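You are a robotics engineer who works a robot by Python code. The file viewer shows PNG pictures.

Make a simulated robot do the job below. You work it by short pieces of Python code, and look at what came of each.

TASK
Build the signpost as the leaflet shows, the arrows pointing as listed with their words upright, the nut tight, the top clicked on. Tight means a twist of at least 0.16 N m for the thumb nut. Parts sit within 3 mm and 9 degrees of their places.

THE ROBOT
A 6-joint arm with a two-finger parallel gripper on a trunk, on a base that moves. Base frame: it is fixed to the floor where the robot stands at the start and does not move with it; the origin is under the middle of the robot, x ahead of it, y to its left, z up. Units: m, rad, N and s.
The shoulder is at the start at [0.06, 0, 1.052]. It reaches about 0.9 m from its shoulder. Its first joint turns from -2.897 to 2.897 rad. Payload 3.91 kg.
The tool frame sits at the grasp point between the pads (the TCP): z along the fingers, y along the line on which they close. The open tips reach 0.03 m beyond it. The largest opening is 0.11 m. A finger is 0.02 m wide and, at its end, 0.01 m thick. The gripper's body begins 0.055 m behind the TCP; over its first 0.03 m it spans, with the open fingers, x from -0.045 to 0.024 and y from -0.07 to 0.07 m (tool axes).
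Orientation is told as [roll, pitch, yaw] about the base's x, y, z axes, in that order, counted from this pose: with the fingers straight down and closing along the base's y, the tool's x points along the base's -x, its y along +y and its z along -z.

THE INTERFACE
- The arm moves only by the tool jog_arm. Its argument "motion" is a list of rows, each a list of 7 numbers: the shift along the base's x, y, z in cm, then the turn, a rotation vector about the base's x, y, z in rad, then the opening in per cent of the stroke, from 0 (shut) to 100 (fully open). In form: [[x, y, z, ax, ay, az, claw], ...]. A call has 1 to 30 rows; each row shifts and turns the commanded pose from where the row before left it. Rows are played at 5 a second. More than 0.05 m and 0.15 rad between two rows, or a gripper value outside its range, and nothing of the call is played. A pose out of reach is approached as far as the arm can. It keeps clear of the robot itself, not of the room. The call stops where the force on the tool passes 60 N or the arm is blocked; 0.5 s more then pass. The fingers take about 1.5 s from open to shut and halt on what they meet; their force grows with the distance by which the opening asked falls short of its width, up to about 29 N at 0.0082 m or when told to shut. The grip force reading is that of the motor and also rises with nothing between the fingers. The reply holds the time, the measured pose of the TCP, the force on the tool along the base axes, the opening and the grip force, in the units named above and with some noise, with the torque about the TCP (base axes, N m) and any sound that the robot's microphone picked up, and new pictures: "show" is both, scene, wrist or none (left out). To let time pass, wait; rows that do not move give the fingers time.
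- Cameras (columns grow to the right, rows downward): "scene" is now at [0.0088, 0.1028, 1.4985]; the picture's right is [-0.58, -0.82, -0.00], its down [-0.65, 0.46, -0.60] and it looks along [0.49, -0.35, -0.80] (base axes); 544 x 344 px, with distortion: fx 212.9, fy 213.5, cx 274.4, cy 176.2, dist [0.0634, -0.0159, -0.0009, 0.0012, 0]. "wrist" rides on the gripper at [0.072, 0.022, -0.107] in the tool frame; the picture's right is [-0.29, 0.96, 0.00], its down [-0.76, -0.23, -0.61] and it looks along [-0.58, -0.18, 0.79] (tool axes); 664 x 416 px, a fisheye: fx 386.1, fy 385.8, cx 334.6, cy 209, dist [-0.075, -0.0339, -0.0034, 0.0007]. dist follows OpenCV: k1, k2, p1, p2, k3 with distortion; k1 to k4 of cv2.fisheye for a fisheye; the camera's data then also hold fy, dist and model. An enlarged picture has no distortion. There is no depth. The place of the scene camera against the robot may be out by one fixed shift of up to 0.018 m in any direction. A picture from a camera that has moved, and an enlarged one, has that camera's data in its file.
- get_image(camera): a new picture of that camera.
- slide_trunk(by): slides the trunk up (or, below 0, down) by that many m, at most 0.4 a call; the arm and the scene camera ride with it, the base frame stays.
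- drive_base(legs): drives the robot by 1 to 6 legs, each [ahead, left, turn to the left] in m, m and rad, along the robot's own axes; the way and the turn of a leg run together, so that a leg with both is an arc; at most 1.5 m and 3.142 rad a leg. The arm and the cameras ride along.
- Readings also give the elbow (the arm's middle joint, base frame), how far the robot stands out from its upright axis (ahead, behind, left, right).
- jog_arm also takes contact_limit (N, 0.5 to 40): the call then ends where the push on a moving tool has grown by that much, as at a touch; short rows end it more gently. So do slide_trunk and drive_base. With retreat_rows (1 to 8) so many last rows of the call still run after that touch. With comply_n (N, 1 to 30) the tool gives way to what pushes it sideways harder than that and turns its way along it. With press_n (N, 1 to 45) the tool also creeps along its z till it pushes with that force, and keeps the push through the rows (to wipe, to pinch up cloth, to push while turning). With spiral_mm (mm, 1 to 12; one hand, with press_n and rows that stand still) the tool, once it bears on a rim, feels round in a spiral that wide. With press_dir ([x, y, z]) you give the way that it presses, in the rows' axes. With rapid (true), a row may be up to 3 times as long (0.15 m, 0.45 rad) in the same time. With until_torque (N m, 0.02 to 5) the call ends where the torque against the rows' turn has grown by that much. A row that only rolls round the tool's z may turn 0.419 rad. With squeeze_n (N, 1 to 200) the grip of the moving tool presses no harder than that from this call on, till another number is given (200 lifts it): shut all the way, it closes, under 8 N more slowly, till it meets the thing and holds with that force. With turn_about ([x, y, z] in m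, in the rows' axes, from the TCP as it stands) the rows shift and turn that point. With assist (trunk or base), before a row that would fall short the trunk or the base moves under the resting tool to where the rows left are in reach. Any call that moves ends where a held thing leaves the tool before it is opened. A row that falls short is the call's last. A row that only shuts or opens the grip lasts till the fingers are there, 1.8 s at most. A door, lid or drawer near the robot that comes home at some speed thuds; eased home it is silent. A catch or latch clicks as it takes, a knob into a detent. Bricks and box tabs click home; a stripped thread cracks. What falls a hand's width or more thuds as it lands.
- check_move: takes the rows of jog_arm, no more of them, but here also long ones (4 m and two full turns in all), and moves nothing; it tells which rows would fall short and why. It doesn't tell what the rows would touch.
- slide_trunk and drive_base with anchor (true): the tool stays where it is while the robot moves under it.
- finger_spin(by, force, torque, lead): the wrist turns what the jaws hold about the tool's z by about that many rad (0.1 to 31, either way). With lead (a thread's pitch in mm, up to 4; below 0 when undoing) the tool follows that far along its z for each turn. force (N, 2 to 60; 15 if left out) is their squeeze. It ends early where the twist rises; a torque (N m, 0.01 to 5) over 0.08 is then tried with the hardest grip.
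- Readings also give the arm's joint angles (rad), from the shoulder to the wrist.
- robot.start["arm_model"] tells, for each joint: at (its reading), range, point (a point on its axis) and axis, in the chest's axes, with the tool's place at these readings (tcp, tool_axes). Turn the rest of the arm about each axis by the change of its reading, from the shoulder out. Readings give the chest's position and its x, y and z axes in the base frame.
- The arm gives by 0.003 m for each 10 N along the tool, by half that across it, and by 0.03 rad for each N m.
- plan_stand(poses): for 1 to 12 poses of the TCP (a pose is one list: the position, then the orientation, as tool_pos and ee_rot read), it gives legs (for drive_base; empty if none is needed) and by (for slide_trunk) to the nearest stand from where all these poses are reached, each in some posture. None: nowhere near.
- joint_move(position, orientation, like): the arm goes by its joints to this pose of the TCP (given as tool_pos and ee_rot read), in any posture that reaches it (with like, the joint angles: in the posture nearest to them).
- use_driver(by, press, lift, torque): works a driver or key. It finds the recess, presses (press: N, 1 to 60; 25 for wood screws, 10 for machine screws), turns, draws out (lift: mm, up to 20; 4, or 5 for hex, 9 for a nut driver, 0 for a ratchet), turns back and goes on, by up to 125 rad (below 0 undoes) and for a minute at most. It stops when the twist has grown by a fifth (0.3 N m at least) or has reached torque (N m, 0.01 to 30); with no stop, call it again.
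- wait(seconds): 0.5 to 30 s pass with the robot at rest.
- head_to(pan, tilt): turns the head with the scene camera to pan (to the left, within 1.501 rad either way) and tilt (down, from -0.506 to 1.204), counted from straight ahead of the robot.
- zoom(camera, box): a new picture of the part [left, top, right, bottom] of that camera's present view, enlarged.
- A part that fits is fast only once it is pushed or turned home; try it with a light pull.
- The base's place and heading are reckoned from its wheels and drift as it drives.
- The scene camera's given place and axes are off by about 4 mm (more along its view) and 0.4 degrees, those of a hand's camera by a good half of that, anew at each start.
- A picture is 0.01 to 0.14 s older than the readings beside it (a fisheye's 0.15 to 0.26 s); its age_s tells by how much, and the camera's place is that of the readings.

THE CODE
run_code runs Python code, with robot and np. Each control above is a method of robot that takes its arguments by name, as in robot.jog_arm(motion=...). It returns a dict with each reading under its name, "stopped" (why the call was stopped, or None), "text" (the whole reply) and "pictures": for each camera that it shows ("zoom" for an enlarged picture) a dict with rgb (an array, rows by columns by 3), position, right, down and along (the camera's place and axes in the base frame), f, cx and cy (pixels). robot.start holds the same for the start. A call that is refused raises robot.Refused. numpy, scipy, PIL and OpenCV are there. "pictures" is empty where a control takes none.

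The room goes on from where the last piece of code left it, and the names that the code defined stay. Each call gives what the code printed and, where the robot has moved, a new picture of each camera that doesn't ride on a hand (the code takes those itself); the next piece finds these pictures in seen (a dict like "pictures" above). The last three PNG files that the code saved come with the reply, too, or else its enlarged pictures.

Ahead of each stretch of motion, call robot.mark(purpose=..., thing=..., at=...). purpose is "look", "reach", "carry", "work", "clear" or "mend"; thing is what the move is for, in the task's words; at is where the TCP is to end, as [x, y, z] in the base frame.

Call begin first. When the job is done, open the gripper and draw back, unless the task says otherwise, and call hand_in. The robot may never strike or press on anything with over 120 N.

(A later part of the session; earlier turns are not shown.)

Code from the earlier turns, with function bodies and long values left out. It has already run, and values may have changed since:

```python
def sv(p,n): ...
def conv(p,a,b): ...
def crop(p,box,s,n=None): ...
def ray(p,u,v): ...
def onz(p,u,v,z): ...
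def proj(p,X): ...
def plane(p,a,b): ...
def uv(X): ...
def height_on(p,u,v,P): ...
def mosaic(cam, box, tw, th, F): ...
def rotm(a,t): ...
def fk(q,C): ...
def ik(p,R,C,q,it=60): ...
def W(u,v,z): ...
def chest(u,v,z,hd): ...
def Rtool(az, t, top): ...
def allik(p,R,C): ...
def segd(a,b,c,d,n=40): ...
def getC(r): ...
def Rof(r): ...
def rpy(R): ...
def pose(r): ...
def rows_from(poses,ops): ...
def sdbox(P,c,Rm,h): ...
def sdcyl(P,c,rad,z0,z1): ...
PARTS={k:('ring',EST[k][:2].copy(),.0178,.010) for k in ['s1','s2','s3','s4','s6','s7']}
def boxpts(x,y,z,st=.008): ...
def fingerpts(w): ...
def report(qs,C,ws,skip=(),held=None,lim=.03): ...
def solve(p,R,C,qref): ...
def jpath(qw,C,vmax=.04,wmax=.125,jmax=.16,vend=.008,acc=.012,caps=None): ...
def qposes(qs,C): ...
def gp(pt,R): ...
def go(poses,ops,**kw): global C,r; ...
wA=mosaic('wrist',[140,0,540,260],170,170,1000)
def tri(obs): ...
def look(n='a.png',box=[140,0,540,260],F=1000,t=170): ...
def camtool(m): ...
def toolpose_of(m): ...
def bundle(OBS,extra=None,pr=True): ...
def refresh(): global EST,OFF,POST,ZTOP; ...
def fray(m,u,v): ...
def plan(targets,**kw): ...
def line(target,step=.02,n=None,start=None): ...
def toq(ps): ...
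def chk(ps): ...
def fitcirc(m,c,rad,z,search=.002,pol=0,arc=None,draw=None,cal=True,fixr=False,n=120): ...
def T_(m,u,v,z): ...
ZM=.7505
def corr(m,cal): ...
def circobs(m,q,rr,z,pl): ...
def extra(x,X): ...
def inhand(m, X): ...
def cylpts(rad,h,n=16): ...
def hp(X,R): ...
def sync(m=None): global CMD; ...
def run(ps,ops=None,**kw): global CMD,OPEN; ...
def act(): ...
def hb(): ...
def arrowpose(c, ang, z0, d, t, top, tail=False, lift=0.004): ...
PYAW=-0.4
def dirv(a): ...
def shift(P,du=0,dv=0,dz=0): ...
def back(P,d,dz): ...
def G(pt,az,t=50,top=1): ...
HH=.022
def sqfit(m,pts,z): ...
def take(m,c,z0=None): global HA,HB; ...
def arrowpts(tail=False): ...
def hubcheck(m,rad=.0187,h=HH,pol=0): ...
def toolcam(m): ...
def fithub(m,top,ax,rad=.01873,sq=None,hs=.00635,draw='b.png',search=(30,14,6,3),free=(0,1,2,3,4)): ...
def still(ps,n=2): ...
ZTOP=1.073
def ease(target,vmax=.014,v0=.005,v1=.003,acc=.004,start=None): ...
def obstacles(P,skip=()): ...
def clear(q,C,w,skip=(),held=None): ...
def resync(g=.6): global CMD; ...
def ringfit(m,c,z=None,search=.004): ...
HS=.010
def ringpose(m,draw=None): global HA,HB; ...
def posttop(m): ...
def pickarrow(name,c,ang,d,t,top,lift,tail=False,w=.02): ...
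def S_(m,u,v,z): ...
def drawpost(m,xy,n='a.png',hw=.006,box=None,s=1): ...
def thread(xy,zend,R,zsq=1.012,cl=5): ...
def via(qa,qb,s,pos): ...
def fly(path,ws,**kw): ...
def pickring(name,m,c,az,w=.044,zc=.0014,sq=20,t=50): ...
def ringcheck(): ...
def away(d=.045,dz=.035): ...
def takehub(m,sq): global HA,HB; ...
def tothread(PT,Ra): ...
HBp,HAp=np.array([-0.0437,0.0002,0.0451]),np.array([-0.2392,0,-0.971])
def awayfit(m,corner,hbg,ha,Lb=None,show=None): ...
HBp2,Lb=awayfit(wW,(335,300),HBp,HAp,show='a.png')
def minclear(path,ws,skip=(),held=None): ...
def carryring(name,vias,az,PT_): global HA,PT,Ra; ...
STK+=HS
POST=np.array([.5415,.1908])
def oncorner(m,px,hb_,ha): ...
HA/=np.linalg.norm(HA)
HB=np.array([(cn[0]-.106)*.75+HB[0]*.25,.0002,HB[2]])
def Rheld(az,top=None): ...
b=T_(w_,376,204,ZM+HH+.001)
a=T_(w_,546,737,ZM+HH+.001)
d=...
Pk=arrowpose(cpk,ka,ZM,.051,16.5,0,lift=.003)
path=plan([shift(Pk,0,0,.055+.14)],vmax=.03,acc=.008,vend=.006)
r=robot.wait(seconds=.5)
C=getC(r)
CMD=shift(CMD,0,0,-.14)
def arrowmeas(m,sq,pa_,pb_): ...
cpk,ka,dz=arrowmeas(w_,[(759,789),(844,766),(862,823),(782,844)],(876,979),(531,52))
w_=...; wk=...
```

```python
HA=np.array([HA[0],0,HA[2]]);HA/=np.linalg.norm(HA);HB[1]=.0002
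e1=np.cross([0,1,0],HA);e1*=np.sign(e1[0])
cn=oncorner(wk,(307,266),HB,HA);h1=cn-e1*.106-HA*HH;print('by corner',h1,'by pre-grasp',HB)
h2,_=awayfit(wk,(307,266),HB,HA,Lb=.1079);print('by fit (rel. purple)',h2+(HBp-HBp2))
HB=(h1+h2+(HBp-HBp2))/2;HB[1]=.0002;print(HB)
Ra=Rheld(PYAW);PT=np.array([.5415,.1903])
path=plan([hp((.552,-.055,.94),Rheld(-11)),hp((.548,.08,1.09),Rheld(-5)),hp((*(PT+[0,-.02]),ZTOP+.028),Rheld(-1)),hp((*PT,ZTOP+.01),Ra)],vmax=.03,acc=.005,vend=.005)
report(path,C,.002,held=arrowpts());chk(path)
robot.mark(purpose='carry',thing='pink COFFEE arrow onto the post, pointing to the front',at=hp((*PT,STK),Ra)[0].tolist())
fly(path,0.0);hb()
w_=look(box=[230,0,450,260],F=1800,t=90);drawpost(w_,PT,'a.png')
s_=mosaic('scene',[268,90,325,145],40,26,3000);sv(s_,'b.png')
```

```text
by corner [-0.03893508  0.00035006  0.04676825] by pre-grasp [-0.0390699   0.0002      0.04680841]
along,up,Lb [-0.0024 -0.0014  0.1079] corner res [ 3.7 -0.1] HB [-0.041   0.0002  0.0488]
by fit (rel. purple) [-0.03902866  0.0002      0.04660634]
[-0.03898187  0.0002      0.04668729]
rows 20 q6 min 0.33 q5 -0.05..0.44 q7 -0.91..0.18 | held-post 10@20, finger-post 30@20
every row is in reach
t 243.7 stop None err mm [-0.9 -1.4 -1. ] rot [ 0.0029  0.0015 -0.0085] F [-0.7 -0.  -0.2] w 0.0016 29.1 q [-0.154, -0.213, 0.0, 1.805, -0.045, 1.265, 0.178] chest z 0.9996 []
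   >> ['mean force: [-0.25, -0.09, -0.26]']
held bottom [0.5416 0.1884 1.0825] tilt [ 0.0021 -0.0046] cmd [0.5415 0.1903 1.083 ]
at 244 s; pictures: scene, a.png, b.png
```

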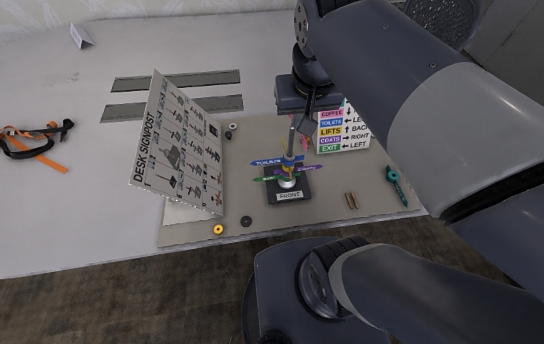

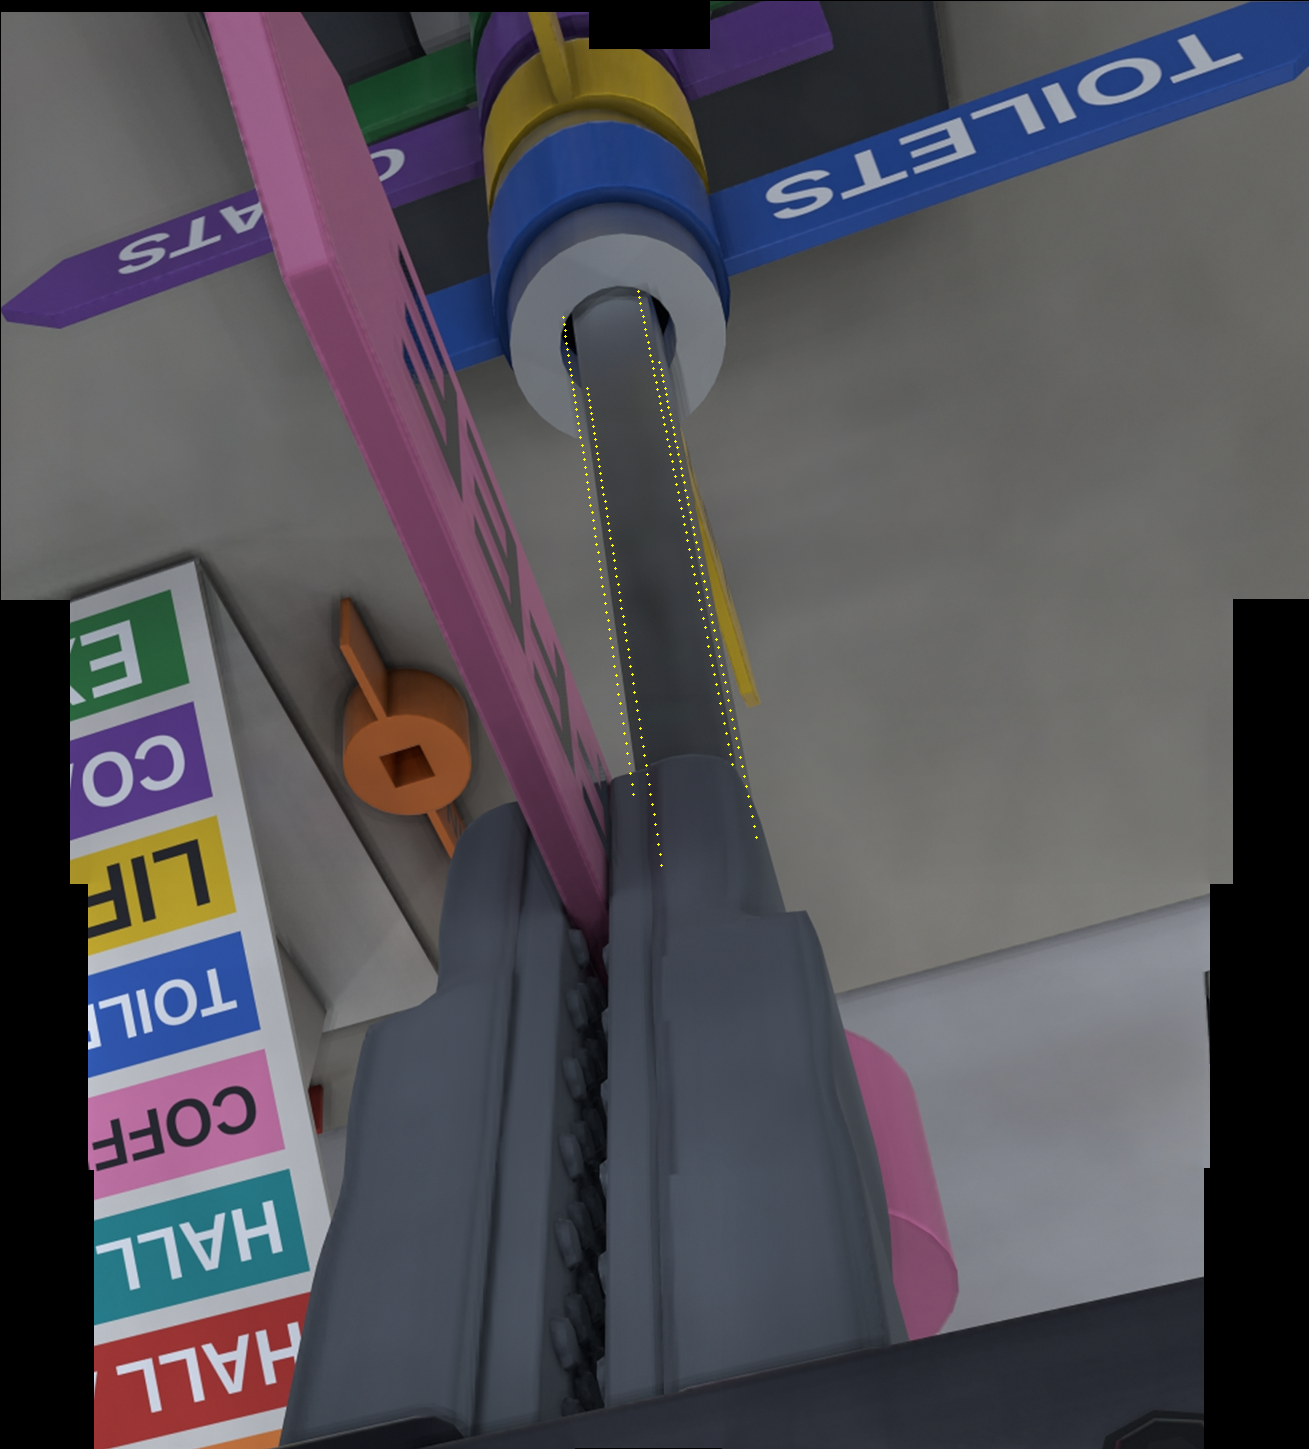

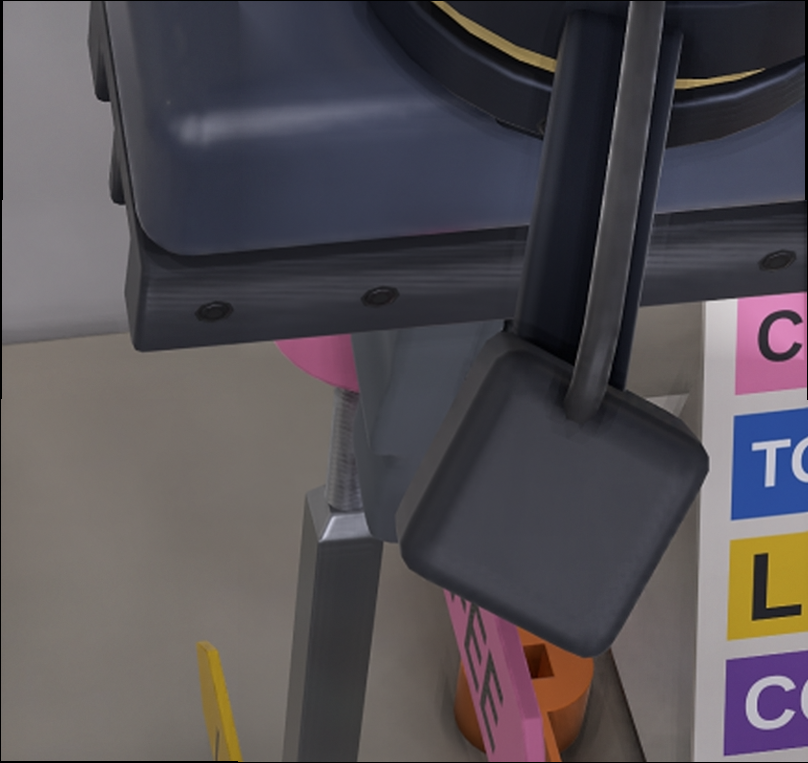

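```python
sp=fitcirc(w_,PT,.0167,STK-.001,search=.003,pol=-1);print('spacer seen',sp)
PT=np.array([np.clip((sp[0][0]-.0015+.5415)/2,.540,.543),.1896]);print(PT)
resync(.65)
run(still(ease(hp((*PT,1.046),Ra),vmax=.005,v0=.003,v1=.004)),0.0,contact_limit=2.5);hb()
if not r['stopped']:
    run(still(line(hp((*PT,1.012),Ra),.003)),0.0,contact_limit=4);hb()
w_=look(box=[230,0,450,260],F=1800,t=90)
```

```text
spacer seen (array([0.54293119, 0.19099104]), np.float64(0.016850046669180708), np.float64(0.8166666666666667))
[0.5414656 0.1896   ]
t 245.9 stop None err mm [-2.7  1.8 -0.4] rot [0.0019 0.0025 0.0013] F [ 0.5 -0.5 -0.5] w 0.0016 29.4 q [-0.159, -0.197, 0.0, 1.904, -0.047, 1.15, 0.18] chest z 0.9996 []
   >> ['mean force: [-0.1, 0.12, -0.41]']
held bottom [0.5399 0.1899 1.0449] tilt [ 0.0027 -0.0042] cmd [0.5415 0.1896 1.046 ]
t 248.9 stop None err mm [-2.4  2.4 -0.1] rot [-0.0038 -0.0005  0.0035] F [-0.2  1.4  0.4] w 0.0016 28.4 q [-0.164, -0.168, 0.0, 1.986, -0.058, 1.04, 0.19] chest z 0.9996 []
   >> ['mean force: [1.54, 1.17, 0.41]']
held bottom [0.541  0.1903 1.0113] tilt [0.0024 0.003 ] cmd [0.5415 0.1896 1.012 ]
at 249 s; pictures: scene, a.png
```

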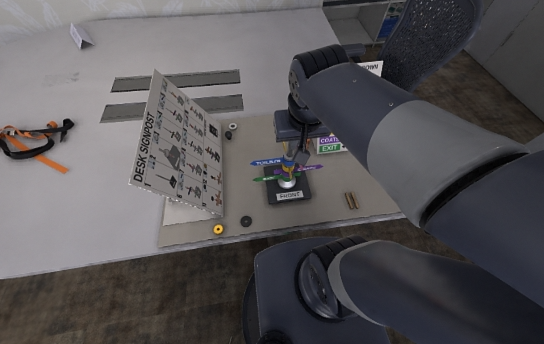

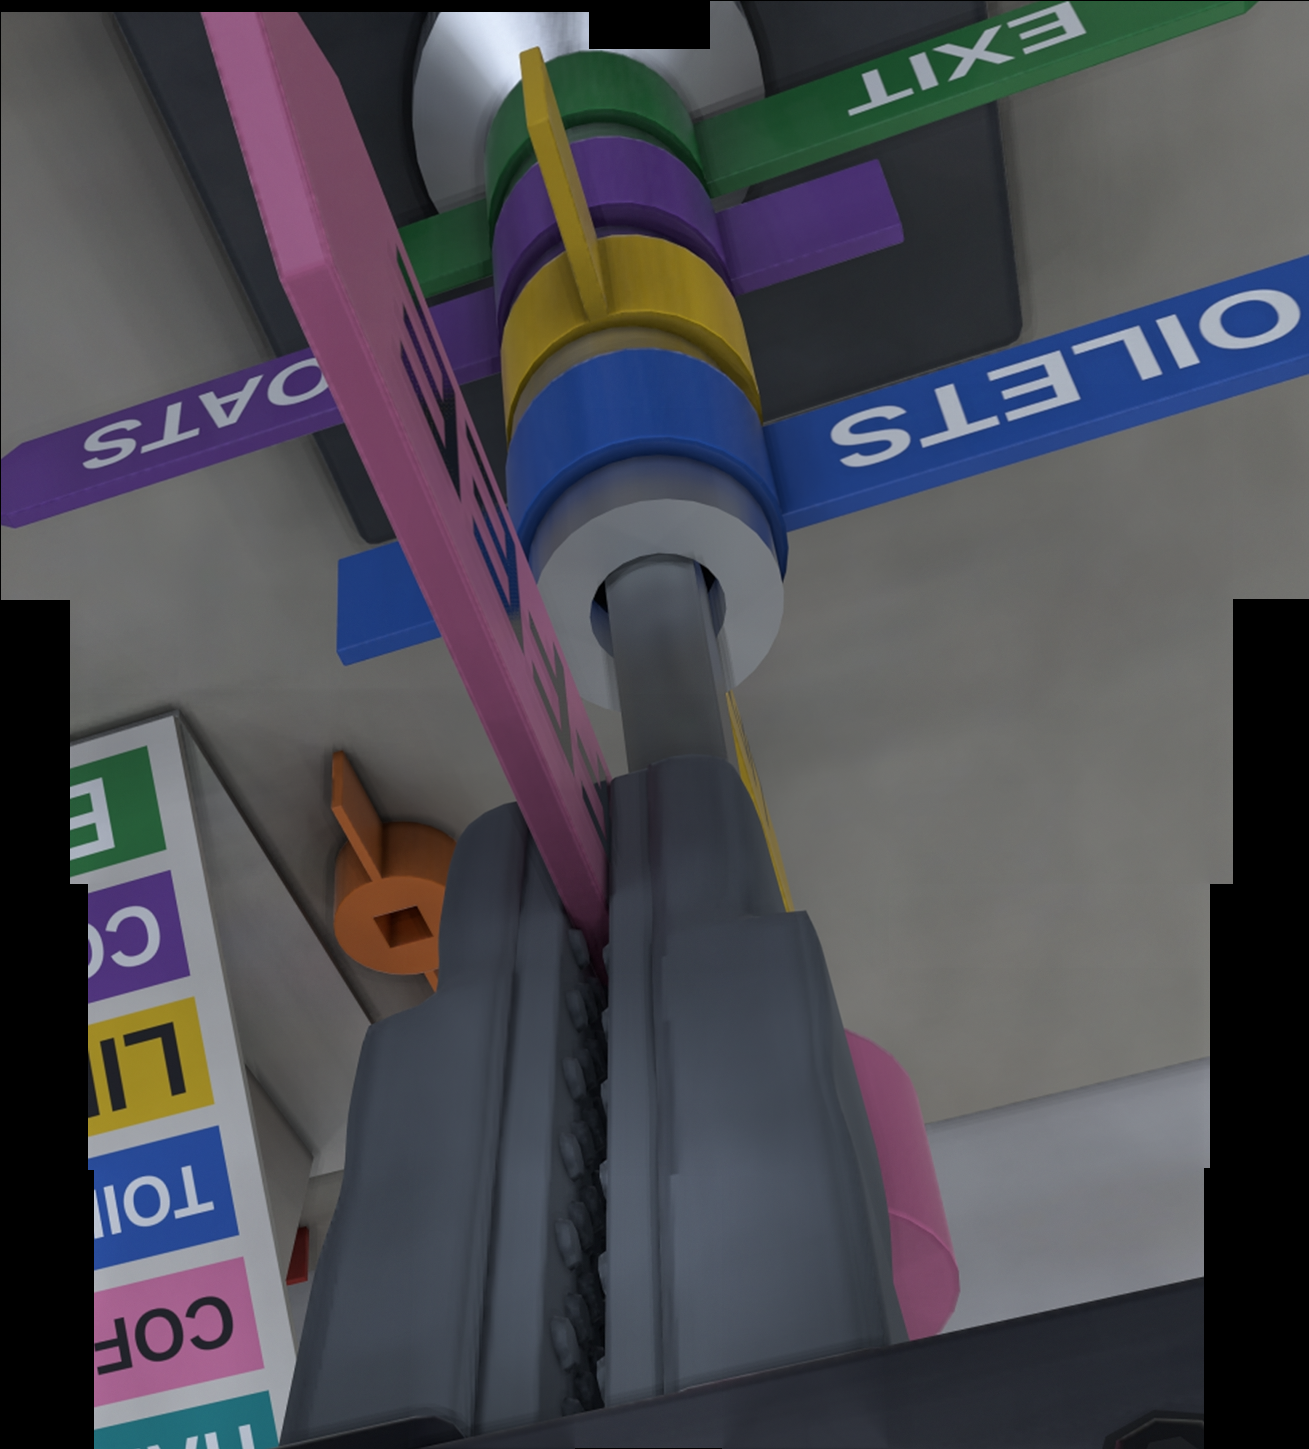

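```python
PT=PT+[0,.0004]
ps=ease(hp((*PT,STK+.0005),Ra));report(toq(ps),C,.002,lim=.025)
run(ps,0.0,comply_n=2.5);hb()
w_=look(box=[230,0,450,260],F=1800,t=90)
```

```text
rows 8 q6 min 0.72 q5 -0.07..-0.05 q7 0.18..0.21 | body-post 15@4, finger-stack 16@8, finger-blue 22@8, finger-post 24@3
t 250.9 stop None err mm [-2.1  1.4 -0.4] rot [-0.0038 -0.0005  0.0035] F [ 0.2  1.1 -1.2] w 0.0016 28.5 q [-0.164, -0.026, 0.0, 2.162, -0.077, 0.723, 0.218] chest z 0.9996 []
held bottom [0.541  0.1903 0.928 ] tilt [0.0003 0.0047] cmd [0.5415 0.19   0.927 ]
at 251 s; pictures: scene, a.png
```

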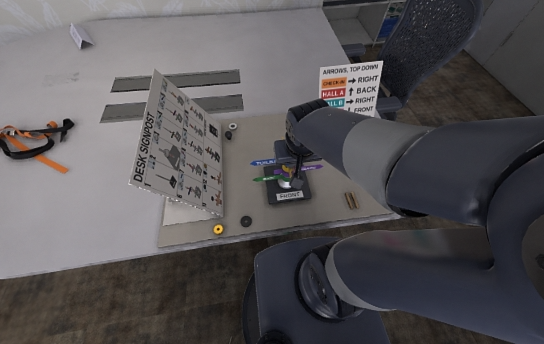

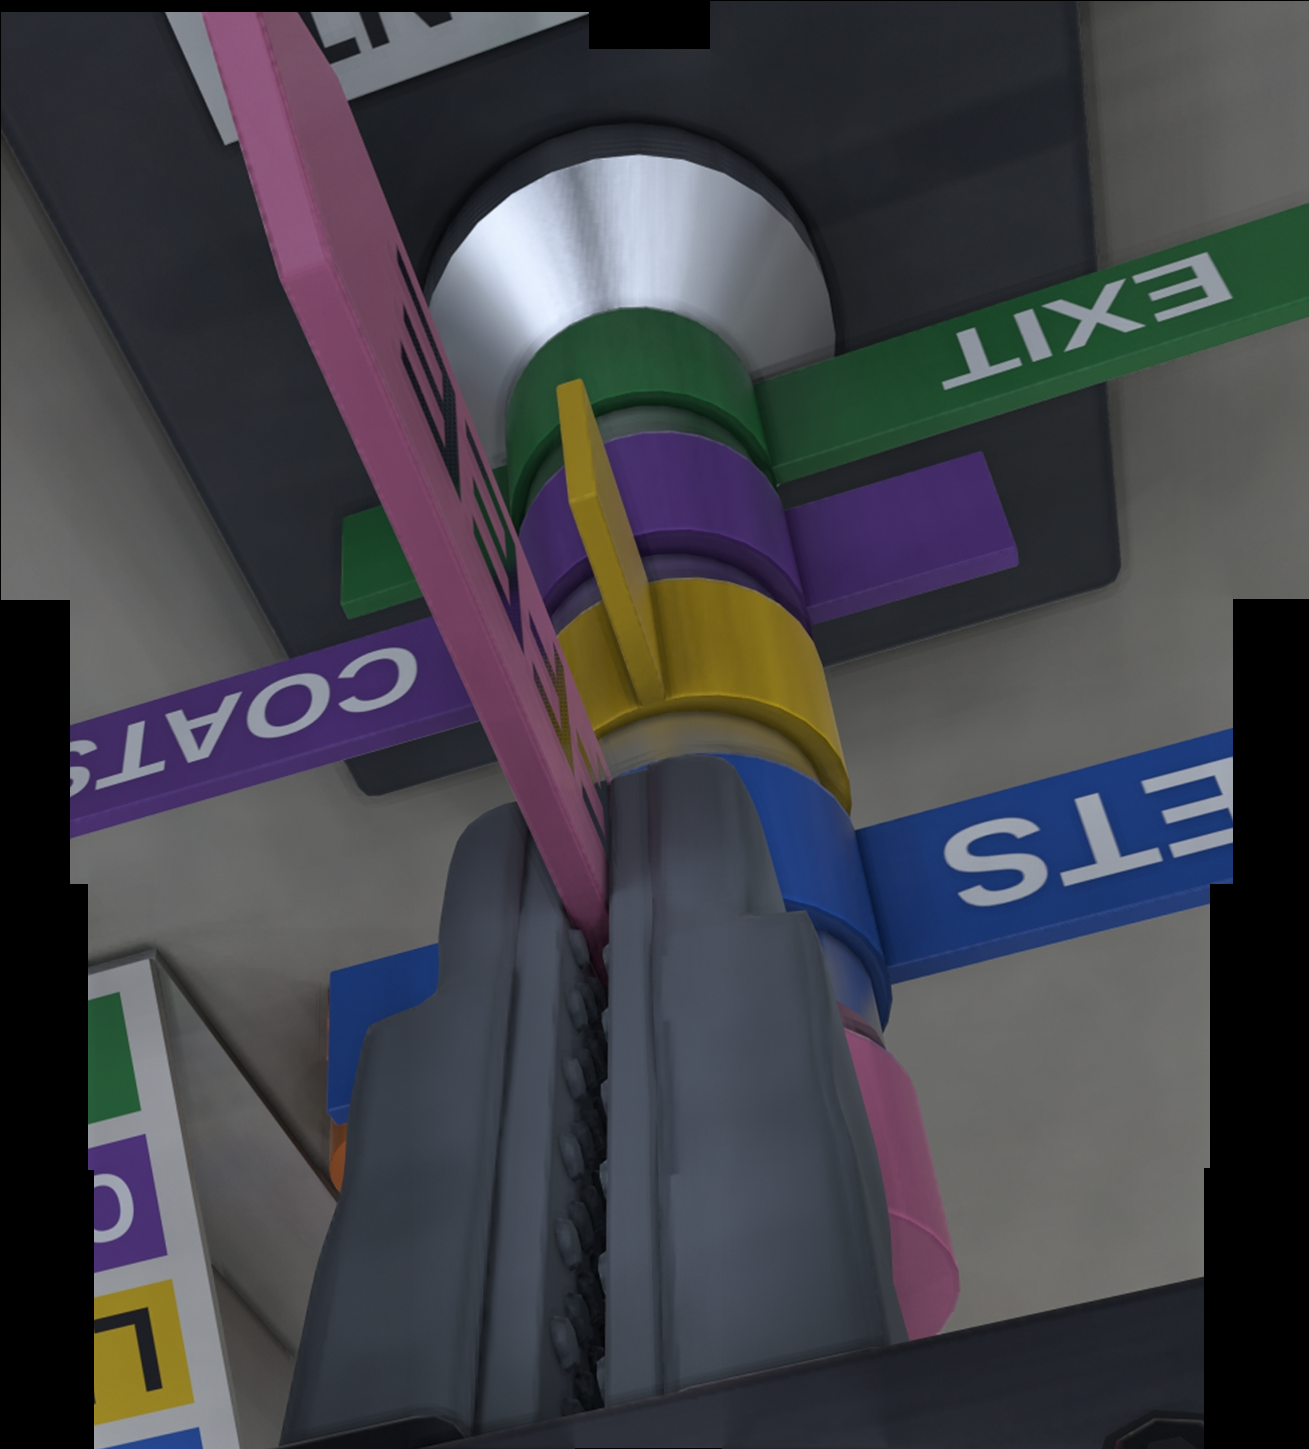

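```python
resync(.6);t=shift(CMD,0,0,-.0025)
robot.mark(purpose='clear',thing='pink COFFEE arrow',at=back(CMD,.015,.045)[0].tolist())
run([CMD,t,t],[0,.022])
PARTS['pink']=('arrow',POST.copy(),np.pi,STK);STK+=HH;PARTS['stack']=('stack',POST,.019,STK);print(STK)
s6=PARTS['s6'][1];s6[:]=[.712,-.205];s5=PARTS['s5'][1];s5[:]=T_(wA,512,106,ZM+HS)[:2]+(s6-T_(wA,609,118,ZM+HS)[:2]);print(s5)
for nm,s in (('s6',s6),('s5',s5)):
  for az in (25,40,55):
    Ps=G((*s,ZM+.0014),az,50);q=solve(*Ps,C,[1,1.2,0,1.2,1.2,1,.5]);print(nm,az,q.round(2));report([solve(*shift(Ps,0,0,z),C,q) for z in (0,.03,.06,.09)],C,.044,skip=(nm,'mat','s6'),lim=.035)
PARTS['teal'][1][:]=[.506,-.1875];ta=np.degrees(PARTS['teal'][2]);print(ta)
P=arrowpose(PARTS['teal'][1],ta,ZM,.04,38,1,lift=.003);q=solve(*P,C,[1.2,1.,0,1.8,1.5,.7,0]);print('teal',q.round(2));report([q],C,.02,skip=('teal','mat'),lim=.05)
for z in (STK+.01,1.09):
    P=arrowpose(POST,-90,z,.04,38,1,lift=.003);q=solve(*P,C,[.4,.5,0,2,1,1,.8]);print('   ',q.round(2));report([q],C,.02,lim=.04)
for z in (STK,1.09):
    q=solve(*G((*POST,z),72,50),C,[.4,.5,0,2,1,1,.8]);print('  ring',q.round(2))
```

```text
t 251.6 stop None err mm [-1.  -0.2 -1.1] rot [-0.001  -0.0007  0.0016] F [ 0.  -0.1 -0.3] w 0.022 0.1 q [-0.161, -0.019, 0.0, 2.166, -0.075, 0.712, 0.215] chest z 0.9996 []
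0.9485000000000001
[ 0.76744292 -0.19934008]
s6 25 [0.89 1.2  0.   1.11 1.13 0.97 1.06]
rows 3 q6 min 0.97 q5 1.05..1.13 q7 1.06..1.21 | finger-list 10@3, finger-s5 23@0
s6 40 [0.9  1.3  0.   0.88 0.96 1.21 1.07]
rows 3 q6 min 1.21 q5 0.92..0.96 q7 1.07..1.18 | finger-list 12@2, finger-s5 17@0
s6 55 [0.89 1.43 0.   0.59 0.83 1.48 1.06]
rows 3 q6 min 1.48 q5 0.83..0.83 q7 1.06..1.14 | finger-s5 10@0, finger-list 15@2
s5 25 [0.81 1.27 0.   0.95 1.1  0.95 1.19]
rows 3 q6 min 0.95 q5 1.03..1.10 q7 1.19..1.33 | body-list 4@0, finger-list 11@3, finger-listback 13@0
s5 40 [0.83 1.38 0.   0.68 0.95 1.23 1.2 ]
rows 3 q6 min 1.23 q5 0.92..0.95 q7 1.20..1.30 | finger-list 18@3, finger-listback 20@0, body-list 21@0
s5 55 [0.82 1.56 0.   0.29 0.85 1.55 1.22]
rows 3 q6 min 1.55 q5 0.85..0.85 q7 1.22..1.30 | finger-list 24@3, finger-listback 26@2
179.4832856298225
teal [1.22 0.85 0.   1.88 1.36 0.63 0.71]
rows 0 q6 min 0.63 q5 1.36..1.36 q7 0.71..0.71 | 
    [0.4  0.34 0.   1.78 0.62 1.36 0.94]
rows 0 q6 min 1.36 q5 0.62..0.62 q7 0.94..0.94 | finger-post 18@0, finger-pink 24@0, finger-stack 24@0
    [0.4  0.18 0.   1.54 0.61 1.69 1.17]
rows 0 q6 min 1.69 q5 0.61..0.61 q7 1.17..1.17 | finger-post 36@0
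  ring [0.43 0.31 0.   2.   0.96 1.19 0.91]
  ring [0.43 0.07 0.   1.77 0.87 1.49 1.3 ]
at 252 s; pictures: scene
```

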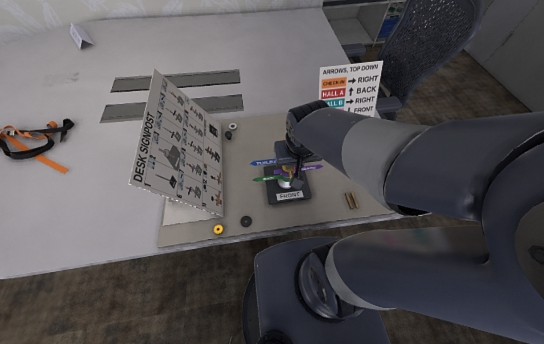

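```python
Ps=G((*s6,ZM+.0014),38,50);qe=solve(*shift(Ps,0,-.004,.05),C,[.9,1.3,0,.88,.96,1.21,1.07])
aw=away(.012,.05);qb=aw[-1]
path=plan(aw+[via(qb,qe,.25,(.49,.08,1.03)),via(qb,qe,.65,(.60,-.13,.935)),qe],vmax=.036,acc=.008,vend=.006)
ws=np.interp(np.linspace(0,1,len(path)),[0,.3,.6,1],[.022,.022,.046,.046])
report(path[3:],C,ws[3:],lim=.045);chk(path)
robot.mark(purpose='reach',thing='fifth spacer',at=Ps[0].tolist())
if minclear(path[3:],ws[3:])>.012:
    fly(path,ws)
    w_=look('b.png',box=[140,0,560,260],F=1200,t=130);c=ringfit(w_,s6,search=.006)
```

```text
rows 23 q6 min 0.92 q5 -0.06..0.95 q7 0.15..1.13 | finger-list 9@21, body-post 24@1, finger-pink 30@0, finger-post 36@1, finger-s6 41@23, finger-stack 44@0
every row is in reach
at 252 s; pictures: scene
```

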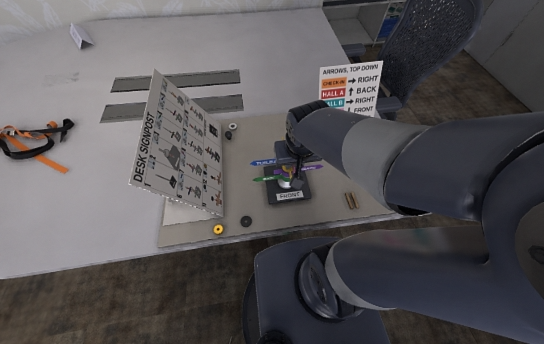

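```python
qe=solve(*shift(Ps,-.003,-.008,.05),C,qe)
path=plan(aw+[via(qb,qe,.25,(.485,.07,1.03)),via(qb,qe,.68,(.59,-.175,.93)),qe],vmax=.036,acc=.008,vend=.006)
ws=np.interp(np.linspace(0,1,len(path)),[0,.3,.6,1],[.022,.022,.046,.046])
report(path[3:],C,ws[3:],lim=.045)
if minclear(path[3:],ws[3:])>.015:
    fly(path,ws)
    w_=look('b.png',box=[140,0,560,260],F=1200,t=130);c=ringfit(w_,s6,search=.006)
```

```text
rows 23 q6 min 0.92 q5 -0.06..0.95 q7 0.11..1.13 | finger-list 14@21, body-post 25@1, finger-pink 30@0, finger-post 36@1, finger-s6 41@23, finger-stack 44@0
at 252 s; pictures: none, as the robot has not moved
```

```python
report(path,C,ws,lim=.04)
print(ws, np.round(aw,2), np.round(qb,2), np.round(qe,2))
print([uv(p).round(3).tolist() for p,R in qposes(path,C)])
```

```text
rows 26 q6 min 0.71 q5 -0.07..0.95 q7 0.11..1.13 | finger-pink 8@0, finger-list 14@24, body-post 15@0, finger-stack 15@0, finger-blue 21@0, finger-post 26@0, wrist-post 38@0
[0.022      0.022      0.022      0.022      0.022      0.022
 0.022      0.022      0.02261538 0.02569231 0.02876923 0.03184615
 0.03492308 0.038      0.04107692 0.04415385 0.046      0.046
 0.046      0.046      0.046      0.046      0.046      0.046
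 0.046      0.046      0.046     ] [[-0.16 -0.09  0.    2.13 -0.07  0.82  0.21]
 [-0.17 -0.15  0.    2.09 -0.06  0.92  0.2 ]] [-0.17 -0.15  0.    2.09 -0.06  0.92  0.2 ] [0.91 1.2  0.   0.92 0.95 1.24 1.13]
[[0.49, 0.19, 0.959], [0.488, 0.19, 0.968], [0.484, 0.19, 0.985], [0.478, 0.19, 1.009], [0.478, 0.173, 1.018], [0.479, 0.152, 1.02], [0.48, 0.13, 1.022], [0.48, 0.107, 1.024], [0.482, 0.085, 1.026], [0.488, 0.062, 1.032], [0.499, 0.036, 1.036], [0.511, 0.007, 1.035], [0.521, -0.023, 1.03], [0.532, -0.053, 1.021], [0.541, -0.084, 1.008], [0.55, -0.113, 0.992], [0.561, -0.139, 0.972], [0.574, -0.161, 0.95], [0.593, -0.176, 0.927], [0.613, -0.186, 0.907], [0.631, -0.194, 0.89], [0.648, -0.202, 0.875], [0.663, -0.208, 0.861], [0.676, -0.214, 0.848], [0.686, -0.218, 0.839], [0.692, -0.222, 0.833], [0.696, -0.223, 0.829]]
at 252 s; pictures: none, as the robot has not moved
```

```python
s6=np.array([0.712,-0.205])
robot.mark(purpose='reach',thing='fifth spacer',at=G((*s6,ZM+.0014),38)[0].tolist())
fly(path,ws)
w_=look('a.png',box=[140,0,540,260],F=1000,t=170)
c=ringfit(w_,s6,search=.006)
```

```text
t 258.1 stop None err mm [-1.6 -0.  -0.3] rot [-0.0024  0.0041 -0.0023] F [-0.3  0.3  0.2] w 0.0459 0.1 q [0.913, 1.189, 0.0, 0.935, 0.944, 1.225, 1.129] chest z 0.9996 []
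   >> ['mean force: [-0.05, -0.08, -0.23]']
ring [ 0.7143 -0.2071] 0.00903 1.0 | [ 0.7143 -0.2072] 0.01682 1.0
at 258 s; pictures: scene, a.png
```

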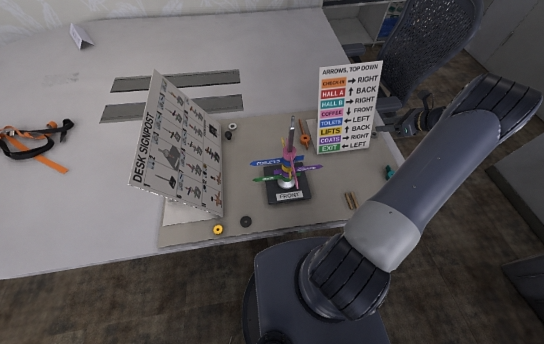

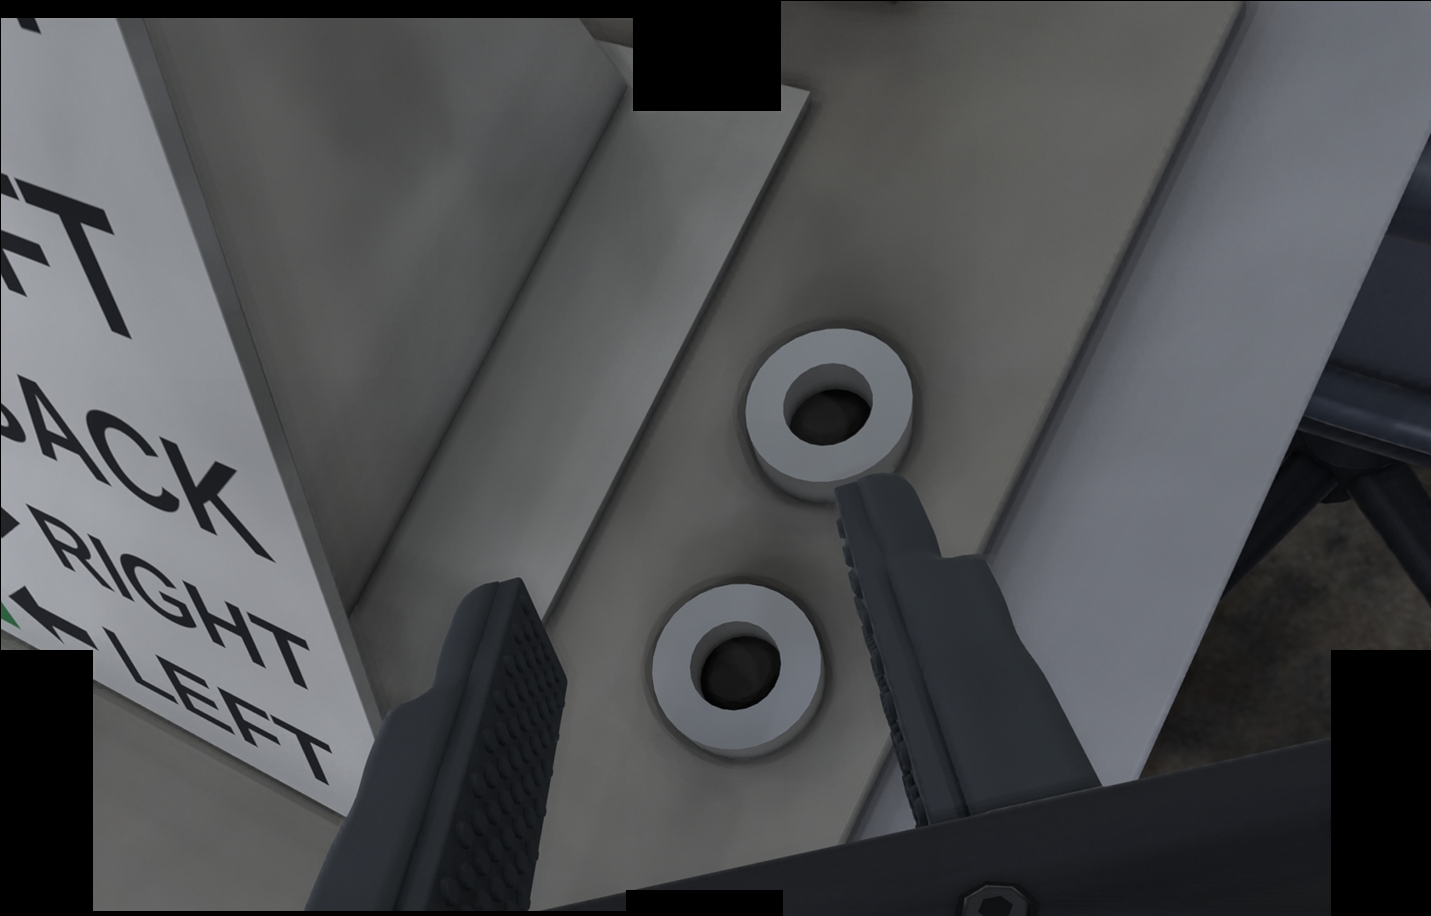

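```python
for p in [(810,92),(545,620),(350,815),(385,735),(627,88),(350,610)]:
    print(p,T_(w_,*p,ZM+.003).round(4))
c5=ringfit(w_,T_(w_,828,405,ZM+HS)[:2],search=.003)
c=ringfit(w_,s6,search=.006)
PARTS['s5']=('ring',c5,.0178,.01)
P=G((*c,ZM+.0014),38)
report(toq(ease(P)),C,.044,skip=('s6','mat'),lim=.04)
full=robot.get_image(camera='wrist')['pictures']['wrist'];sv(full,'b.png')
```

```text
(810, 92) [ 0.8424 -0.1629  0.7535]
(545, 620) [ 0.7085 -0.1626  0.7535]
(350, 815) [ 0.6525 -0.1418  0.7535]
(385, 735) [ 0.6712 -0.1406  0.7535]
(627, 88) [ 0.8325 -0.12    0.7535]
(350, 610) [ 0.6929 -0.1181  0.7535]
ring [ 0.7711 -0.2008] 0.00902 1.0 | [ 0.7711 -0.2008] 0.01679 1.0
ring [ 0.7143 -0.2071] 0.00903 1.0 | [ 0.7143 -0.2072] 0.01682 1.0
rows 6 q6 min 1.18 q5 0.95..0.98 q7 1.07..1.13 | finger-s5 19@6, finger-list 20@0
at 258 s; pictures: b.png
```

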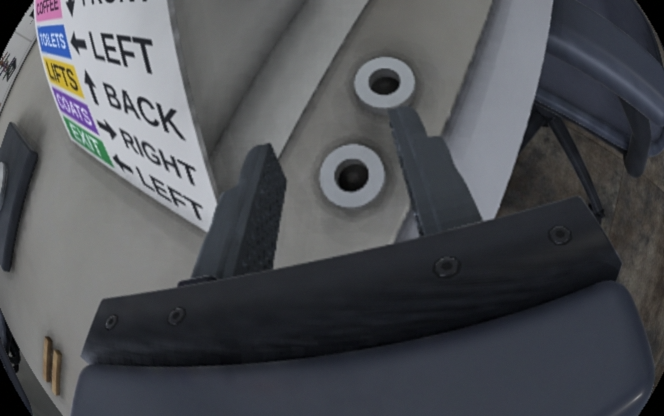

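```python
m=pickring('s6',w_,c,38)
if m is not None:
    Ra=Rheld(72)
    for vias in ([((0.66,-0.215,0.86),38),((0.56,-0.10,1.02),50),((0.53,0.08,1.10),65)],[((0.67,-0.22,0.85),38),((0.57,-0.13,1.0),48),((0.535,0.06,1.10),62)]):
        PT=np.array([0.5418,0.1907]);last=np.array(vias[-1][0][:2])-PT;last*=.017/np.linalg.norm(last)
        path=plan([shift(CMD,0,0,.05)]+[hp(p,Rheld(a)) for p,a in vias]+[hp((*(PT+last),ZTOP+.02),Ra),hp((*PT,ZTOP+.008),Ra)],vmax=.036,acc=.008,vend=.005)
        report(path,C,.033,held=cylpts(.0167,.01),lim=.04)
```

```text
height offset mm 1.6
rows 9 q6 min 1.18 q5 0.95..0.98 q7 1.07..1.13 | finger-s5 19@9
t 260.9 stop None err mm [-1.6  0.3  1.1] rot [-0.0014  0.0061 -0.0011] F [-0.6  0.7  0.5] w 0.0444 0.0 q [0.901, 1.276, 0.0, 0.915, 0.97, 1.18, 1.079] chest z 0.9996 []
t 262.5 stop None err mm [-1.3 -0.1  0.8] rot [ 0.0056  0.0001 -0.0017] F [-0.1  1.   0.1] w 0.0324 17.9 q [0.902, 1.281, 0.0, 0.909, 0.977, 1.187, 1.077] chest z 0.9996 []
   >> ['mean force: [0.15, -0.04, 0.19]']
ring [ 0.7149 -0.2068] 0.00902 1.0 | [ 0.7149 -0.2068] 0.01674 0.81
dz 0.5
in hand [-0.0108  0.0004  0.0321] [ 0.769  -0.0044 -0.6392]
rows 22 q6 min 1.18 q5 0.82..0.98 q7 1.07..1.28 | held-mat 0@0, finger-mat 3@0, held-post 11@22, finger-post 13@22, finger-s5 20@0, held-s5 21@1, finger-list 21@3, body-mat 32@0, held-list 34@4
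rows 23 q6 min 1.18 q5 0.82..0.98 q7 1.07..1.28 | held-mat 0@0, finger-mat 3@0, held-post 11@23, finger-post 13@23, finger-s5 20@0, held-s5 21@1, finger-list 22@3, body-mat 32@0, held-list 35@4
at 263 s; pictures: scene, a.png
```

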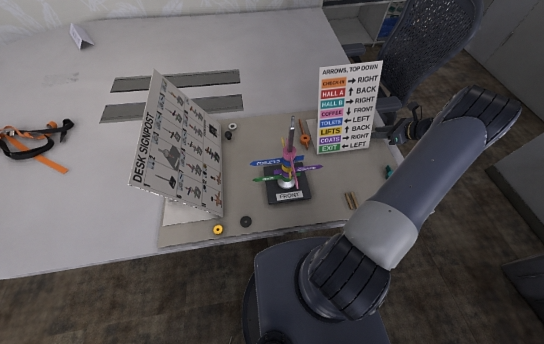

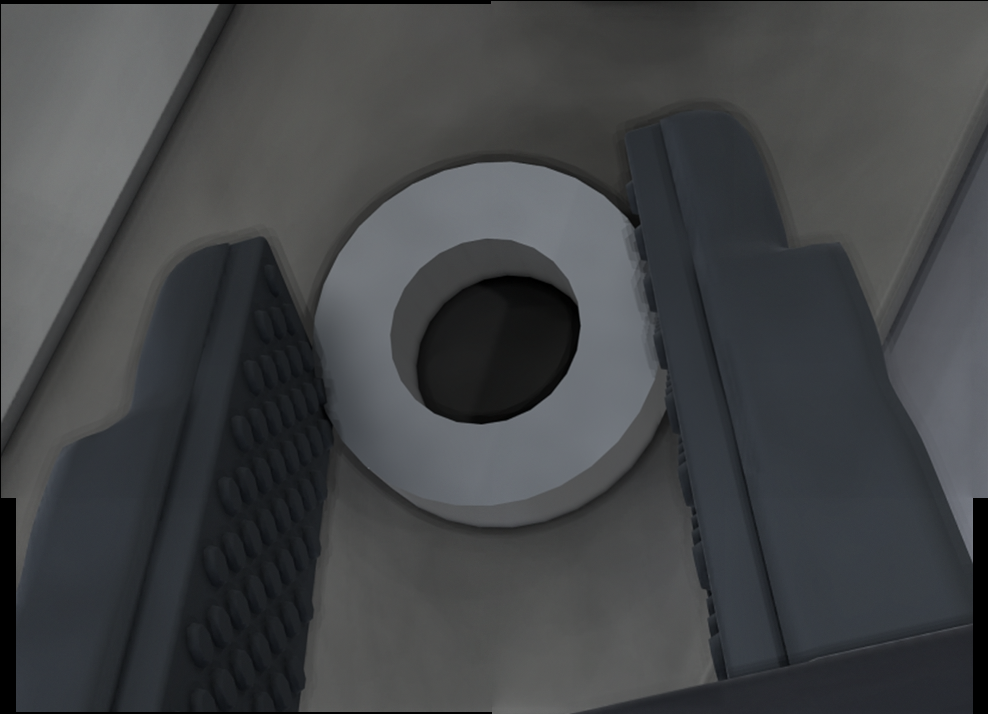

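```python
ok=carryring('fifth spacer',[((0.67,-0.22,0.85),38),((0.57,-0.13,1.0),48),((0.535,0.06,1.10),62)],72,(0.5418,0.1907))
print(ok)
report(toq(ease(hp((*PT,STK),Ra))),C,.046,skip=('stack',),lim=.03)
```

```text
rows 23 q6 min 1.18 q5 0.83..0.98 q7 1.07..1.27 | held-mat 0@0, finger-mat 3@0, held-post 11@23, finger-post 13@23, finger-s5 20@0, held-s5 21@1, finger-list 22@3
t 268.4 stop None err mm [-0.9  0.4  1.9] rot [-0.0019  0.0047 -0.0007] F [ 0.8 -0.4  0.2] w 0.0324 17.4 q [0.433, 0.072, 0.0, 1.782, 0.871, 1.482, 1.283] chest z 0.9998 []
   >> ['mean force: [0.01, 0.04, 0.04]']
held bottom [0.542  0.1907 1.0827] tilt [ 0.0045 -0.0005] cmd [0.5418 0.1907 1.081 ]
shift mm [ 0.1  0.  -0.2] pitch deg -0.5 roll -0.0 inl 0.98
off [0.0002 0.    ]
True
rows 12 q6 min 1.20 q5 0.88..0.96 q7 0.91..1.27 | finger-pink 4@12, finger-post 14@3
at 268 s; pictures: scene, b.png
```

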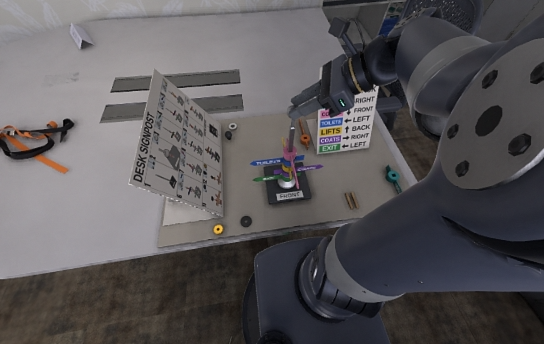

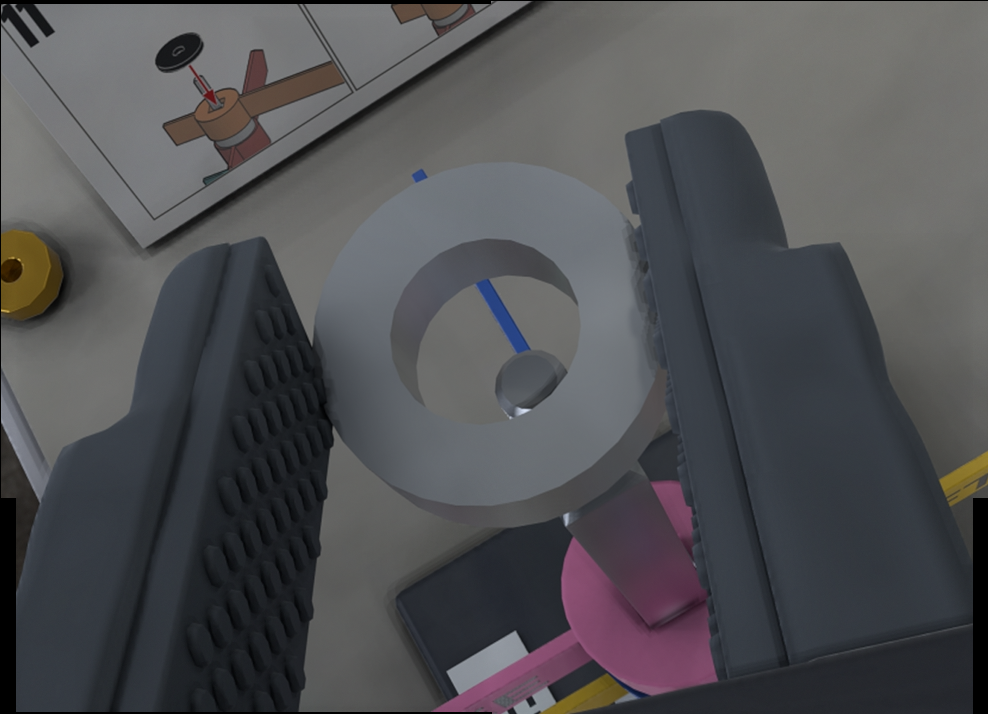

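```python
ok=thread(PT,STK+.0005,Ra,zsq=1.022)
print(ok)
m=look('b.png',box=[200,60,480,260],F=1300,t=140)
print(ringpose(m))
```

```text
t 271.6 stop None err mm [-0.3 -0.4  1.5] rot [-0.0006  0.0056  0.0008] F [-1.1 -0.4 -0.1] w 0.0324 17.3 q [0.435, 0.152, 0.0, 1.897, 0.894, 1.358, 1.129] chest z 0.9998 []
t 273.6 stop None err mm [-1.9  0.4  0.1] rot [-0.0006  0.0056 -0.0002] F [-0.5 -0.1 -0.3] w 0.0324 17.2 q [0.433, 0.302, 0.0, 1.998, 0.955, 1.204, 0.92] chest z 0.9998 []
held bottom [0.5434 0.1908 0.9489] tilt [ 0.0037 -0.0003] cmd [0.5418 0.1907 0.949 ]
True
shift mm [-0.  -0.1  0. ] pitch deg 0.4 roll 0.1 inl 0.76
(array([-0.00310881,  0.00030964,  0.02576229]), array([ 0.76470967,  0.00099809, -0.64437421]))
at 274 s; pictures: scene, b.png
```

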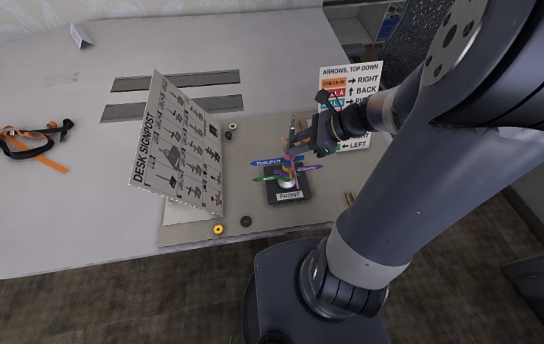

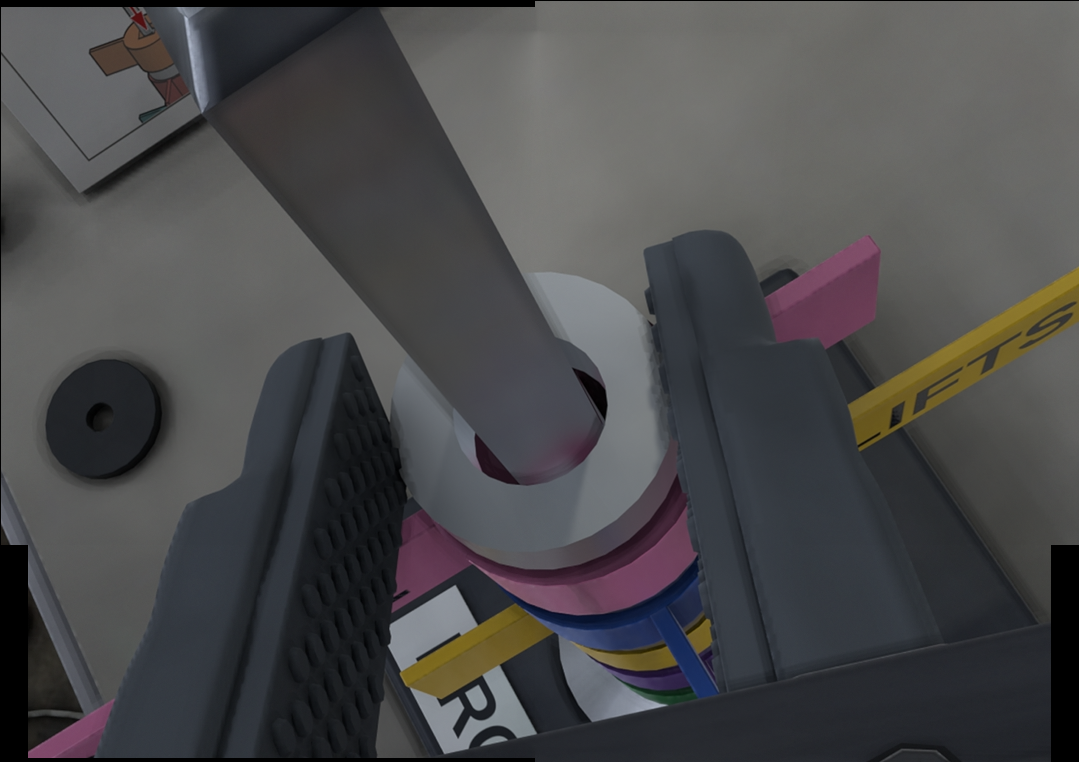

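```python
robot.mark(purpose='clear',thing='fifth spacer',at=CMD[0].tolist())
resync(.6);t=shift(CMD,0,0,-.0015);run([CMD,t,t],[0,.046])
STK+=HS;PARTS['stack']=('stack',POST,.019,STK)
ct=np.array([0.506,-0.1875])
Pt=arrowpose(ct,179.5,ZM,.04,38,1,lift=.003)
for dz in (0,.04,.06):
    qs_=allik(*shift(Pt,0,0,dz),C);print(dz,[np.round(q,2).tolist() for q in qs_])
aw=away(.045,.03)
qe=solve(*shift(Pt,0,0,.055),C,np.array([1.22,.85,0,1.88,1.36,.63,.71]))
print(np.round(aw,2),qe.round(2))
path=plan(aw+[qe])
ws=np.interp(np.arange(len(path)),[0,5,12],[.046,.046,.022])
report(path,C,ws,lim=.05)
print([uv(p).round(3).tolist() for p,R in qposes(path,C)])
```

```text
t 274.7 stop None err mm [-2.2  0.2  0.6] rot [-0.0008  0.0034 -0.0002] F [0.3 0.2 0.5] w 0.0466 0.1 q [0.433, 0.305, 0.0, 2.002, 0.956, 1.201, 0.915] chest z 0.9998 []
0 [[1.22, 0.84, 0.0, 1.88, 1.36, 0.63, 0.7], [1.22, 0.84, 0.0, 1.88, -1.78, -0.63, -2.44]]
0.04 [[1.22, 0.73, 0.0, 1.89, 1.23, 0.66, 0.86], [1.22, 0.73, 0.0, 1.89, -1.91, -0.66, -2.28]]
0.06 [[1.22, 0.67, 0.0, 1.89, 1.17, 0.68, 0.95], [1.22, 0.67, 0.0, 1.89, -1.98, -0.68, -2.19]]
[[0.5  0.28 0.   1.97 0.91 1.28 0.92]
 [0.57 0.26 0.   1.94 0.87 1.35 0.93]] [1.22 0.69 0.   1.89 1.18 0.67 0.93]
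rows 14 q6 min 0.67 q5 0.87..1.18 q7 0.91..0.93 | finger-pink 2@0, finger-stack 3@0, finger-post 14@1, finger-blue 33@0, body-post 36@0, finger-teal 37@14, cam-post 43@0
[[0.537, 0.174, 0.976], [0.533, 0.163, 0.984], [0.526, 0.143, 0.999], [0.523, 0.109, 1.008], [0.521, 0.069, 1.007], [0.516, 0.031, 1.001], [0.512, -0.004, 0.99], [0.508, -0.036, 0.976], [0.504, -0.067, 0.958], [0.498, -0.096, 0.937], [0.491, -0.123, 0.914], [0.482, -0.148, 0.89], [0.47, -0.168, 0.865], [0.461, -0.181, 0.848], [0.455, -0.187, 0.838]]
at 275 s; pictures: scene
```

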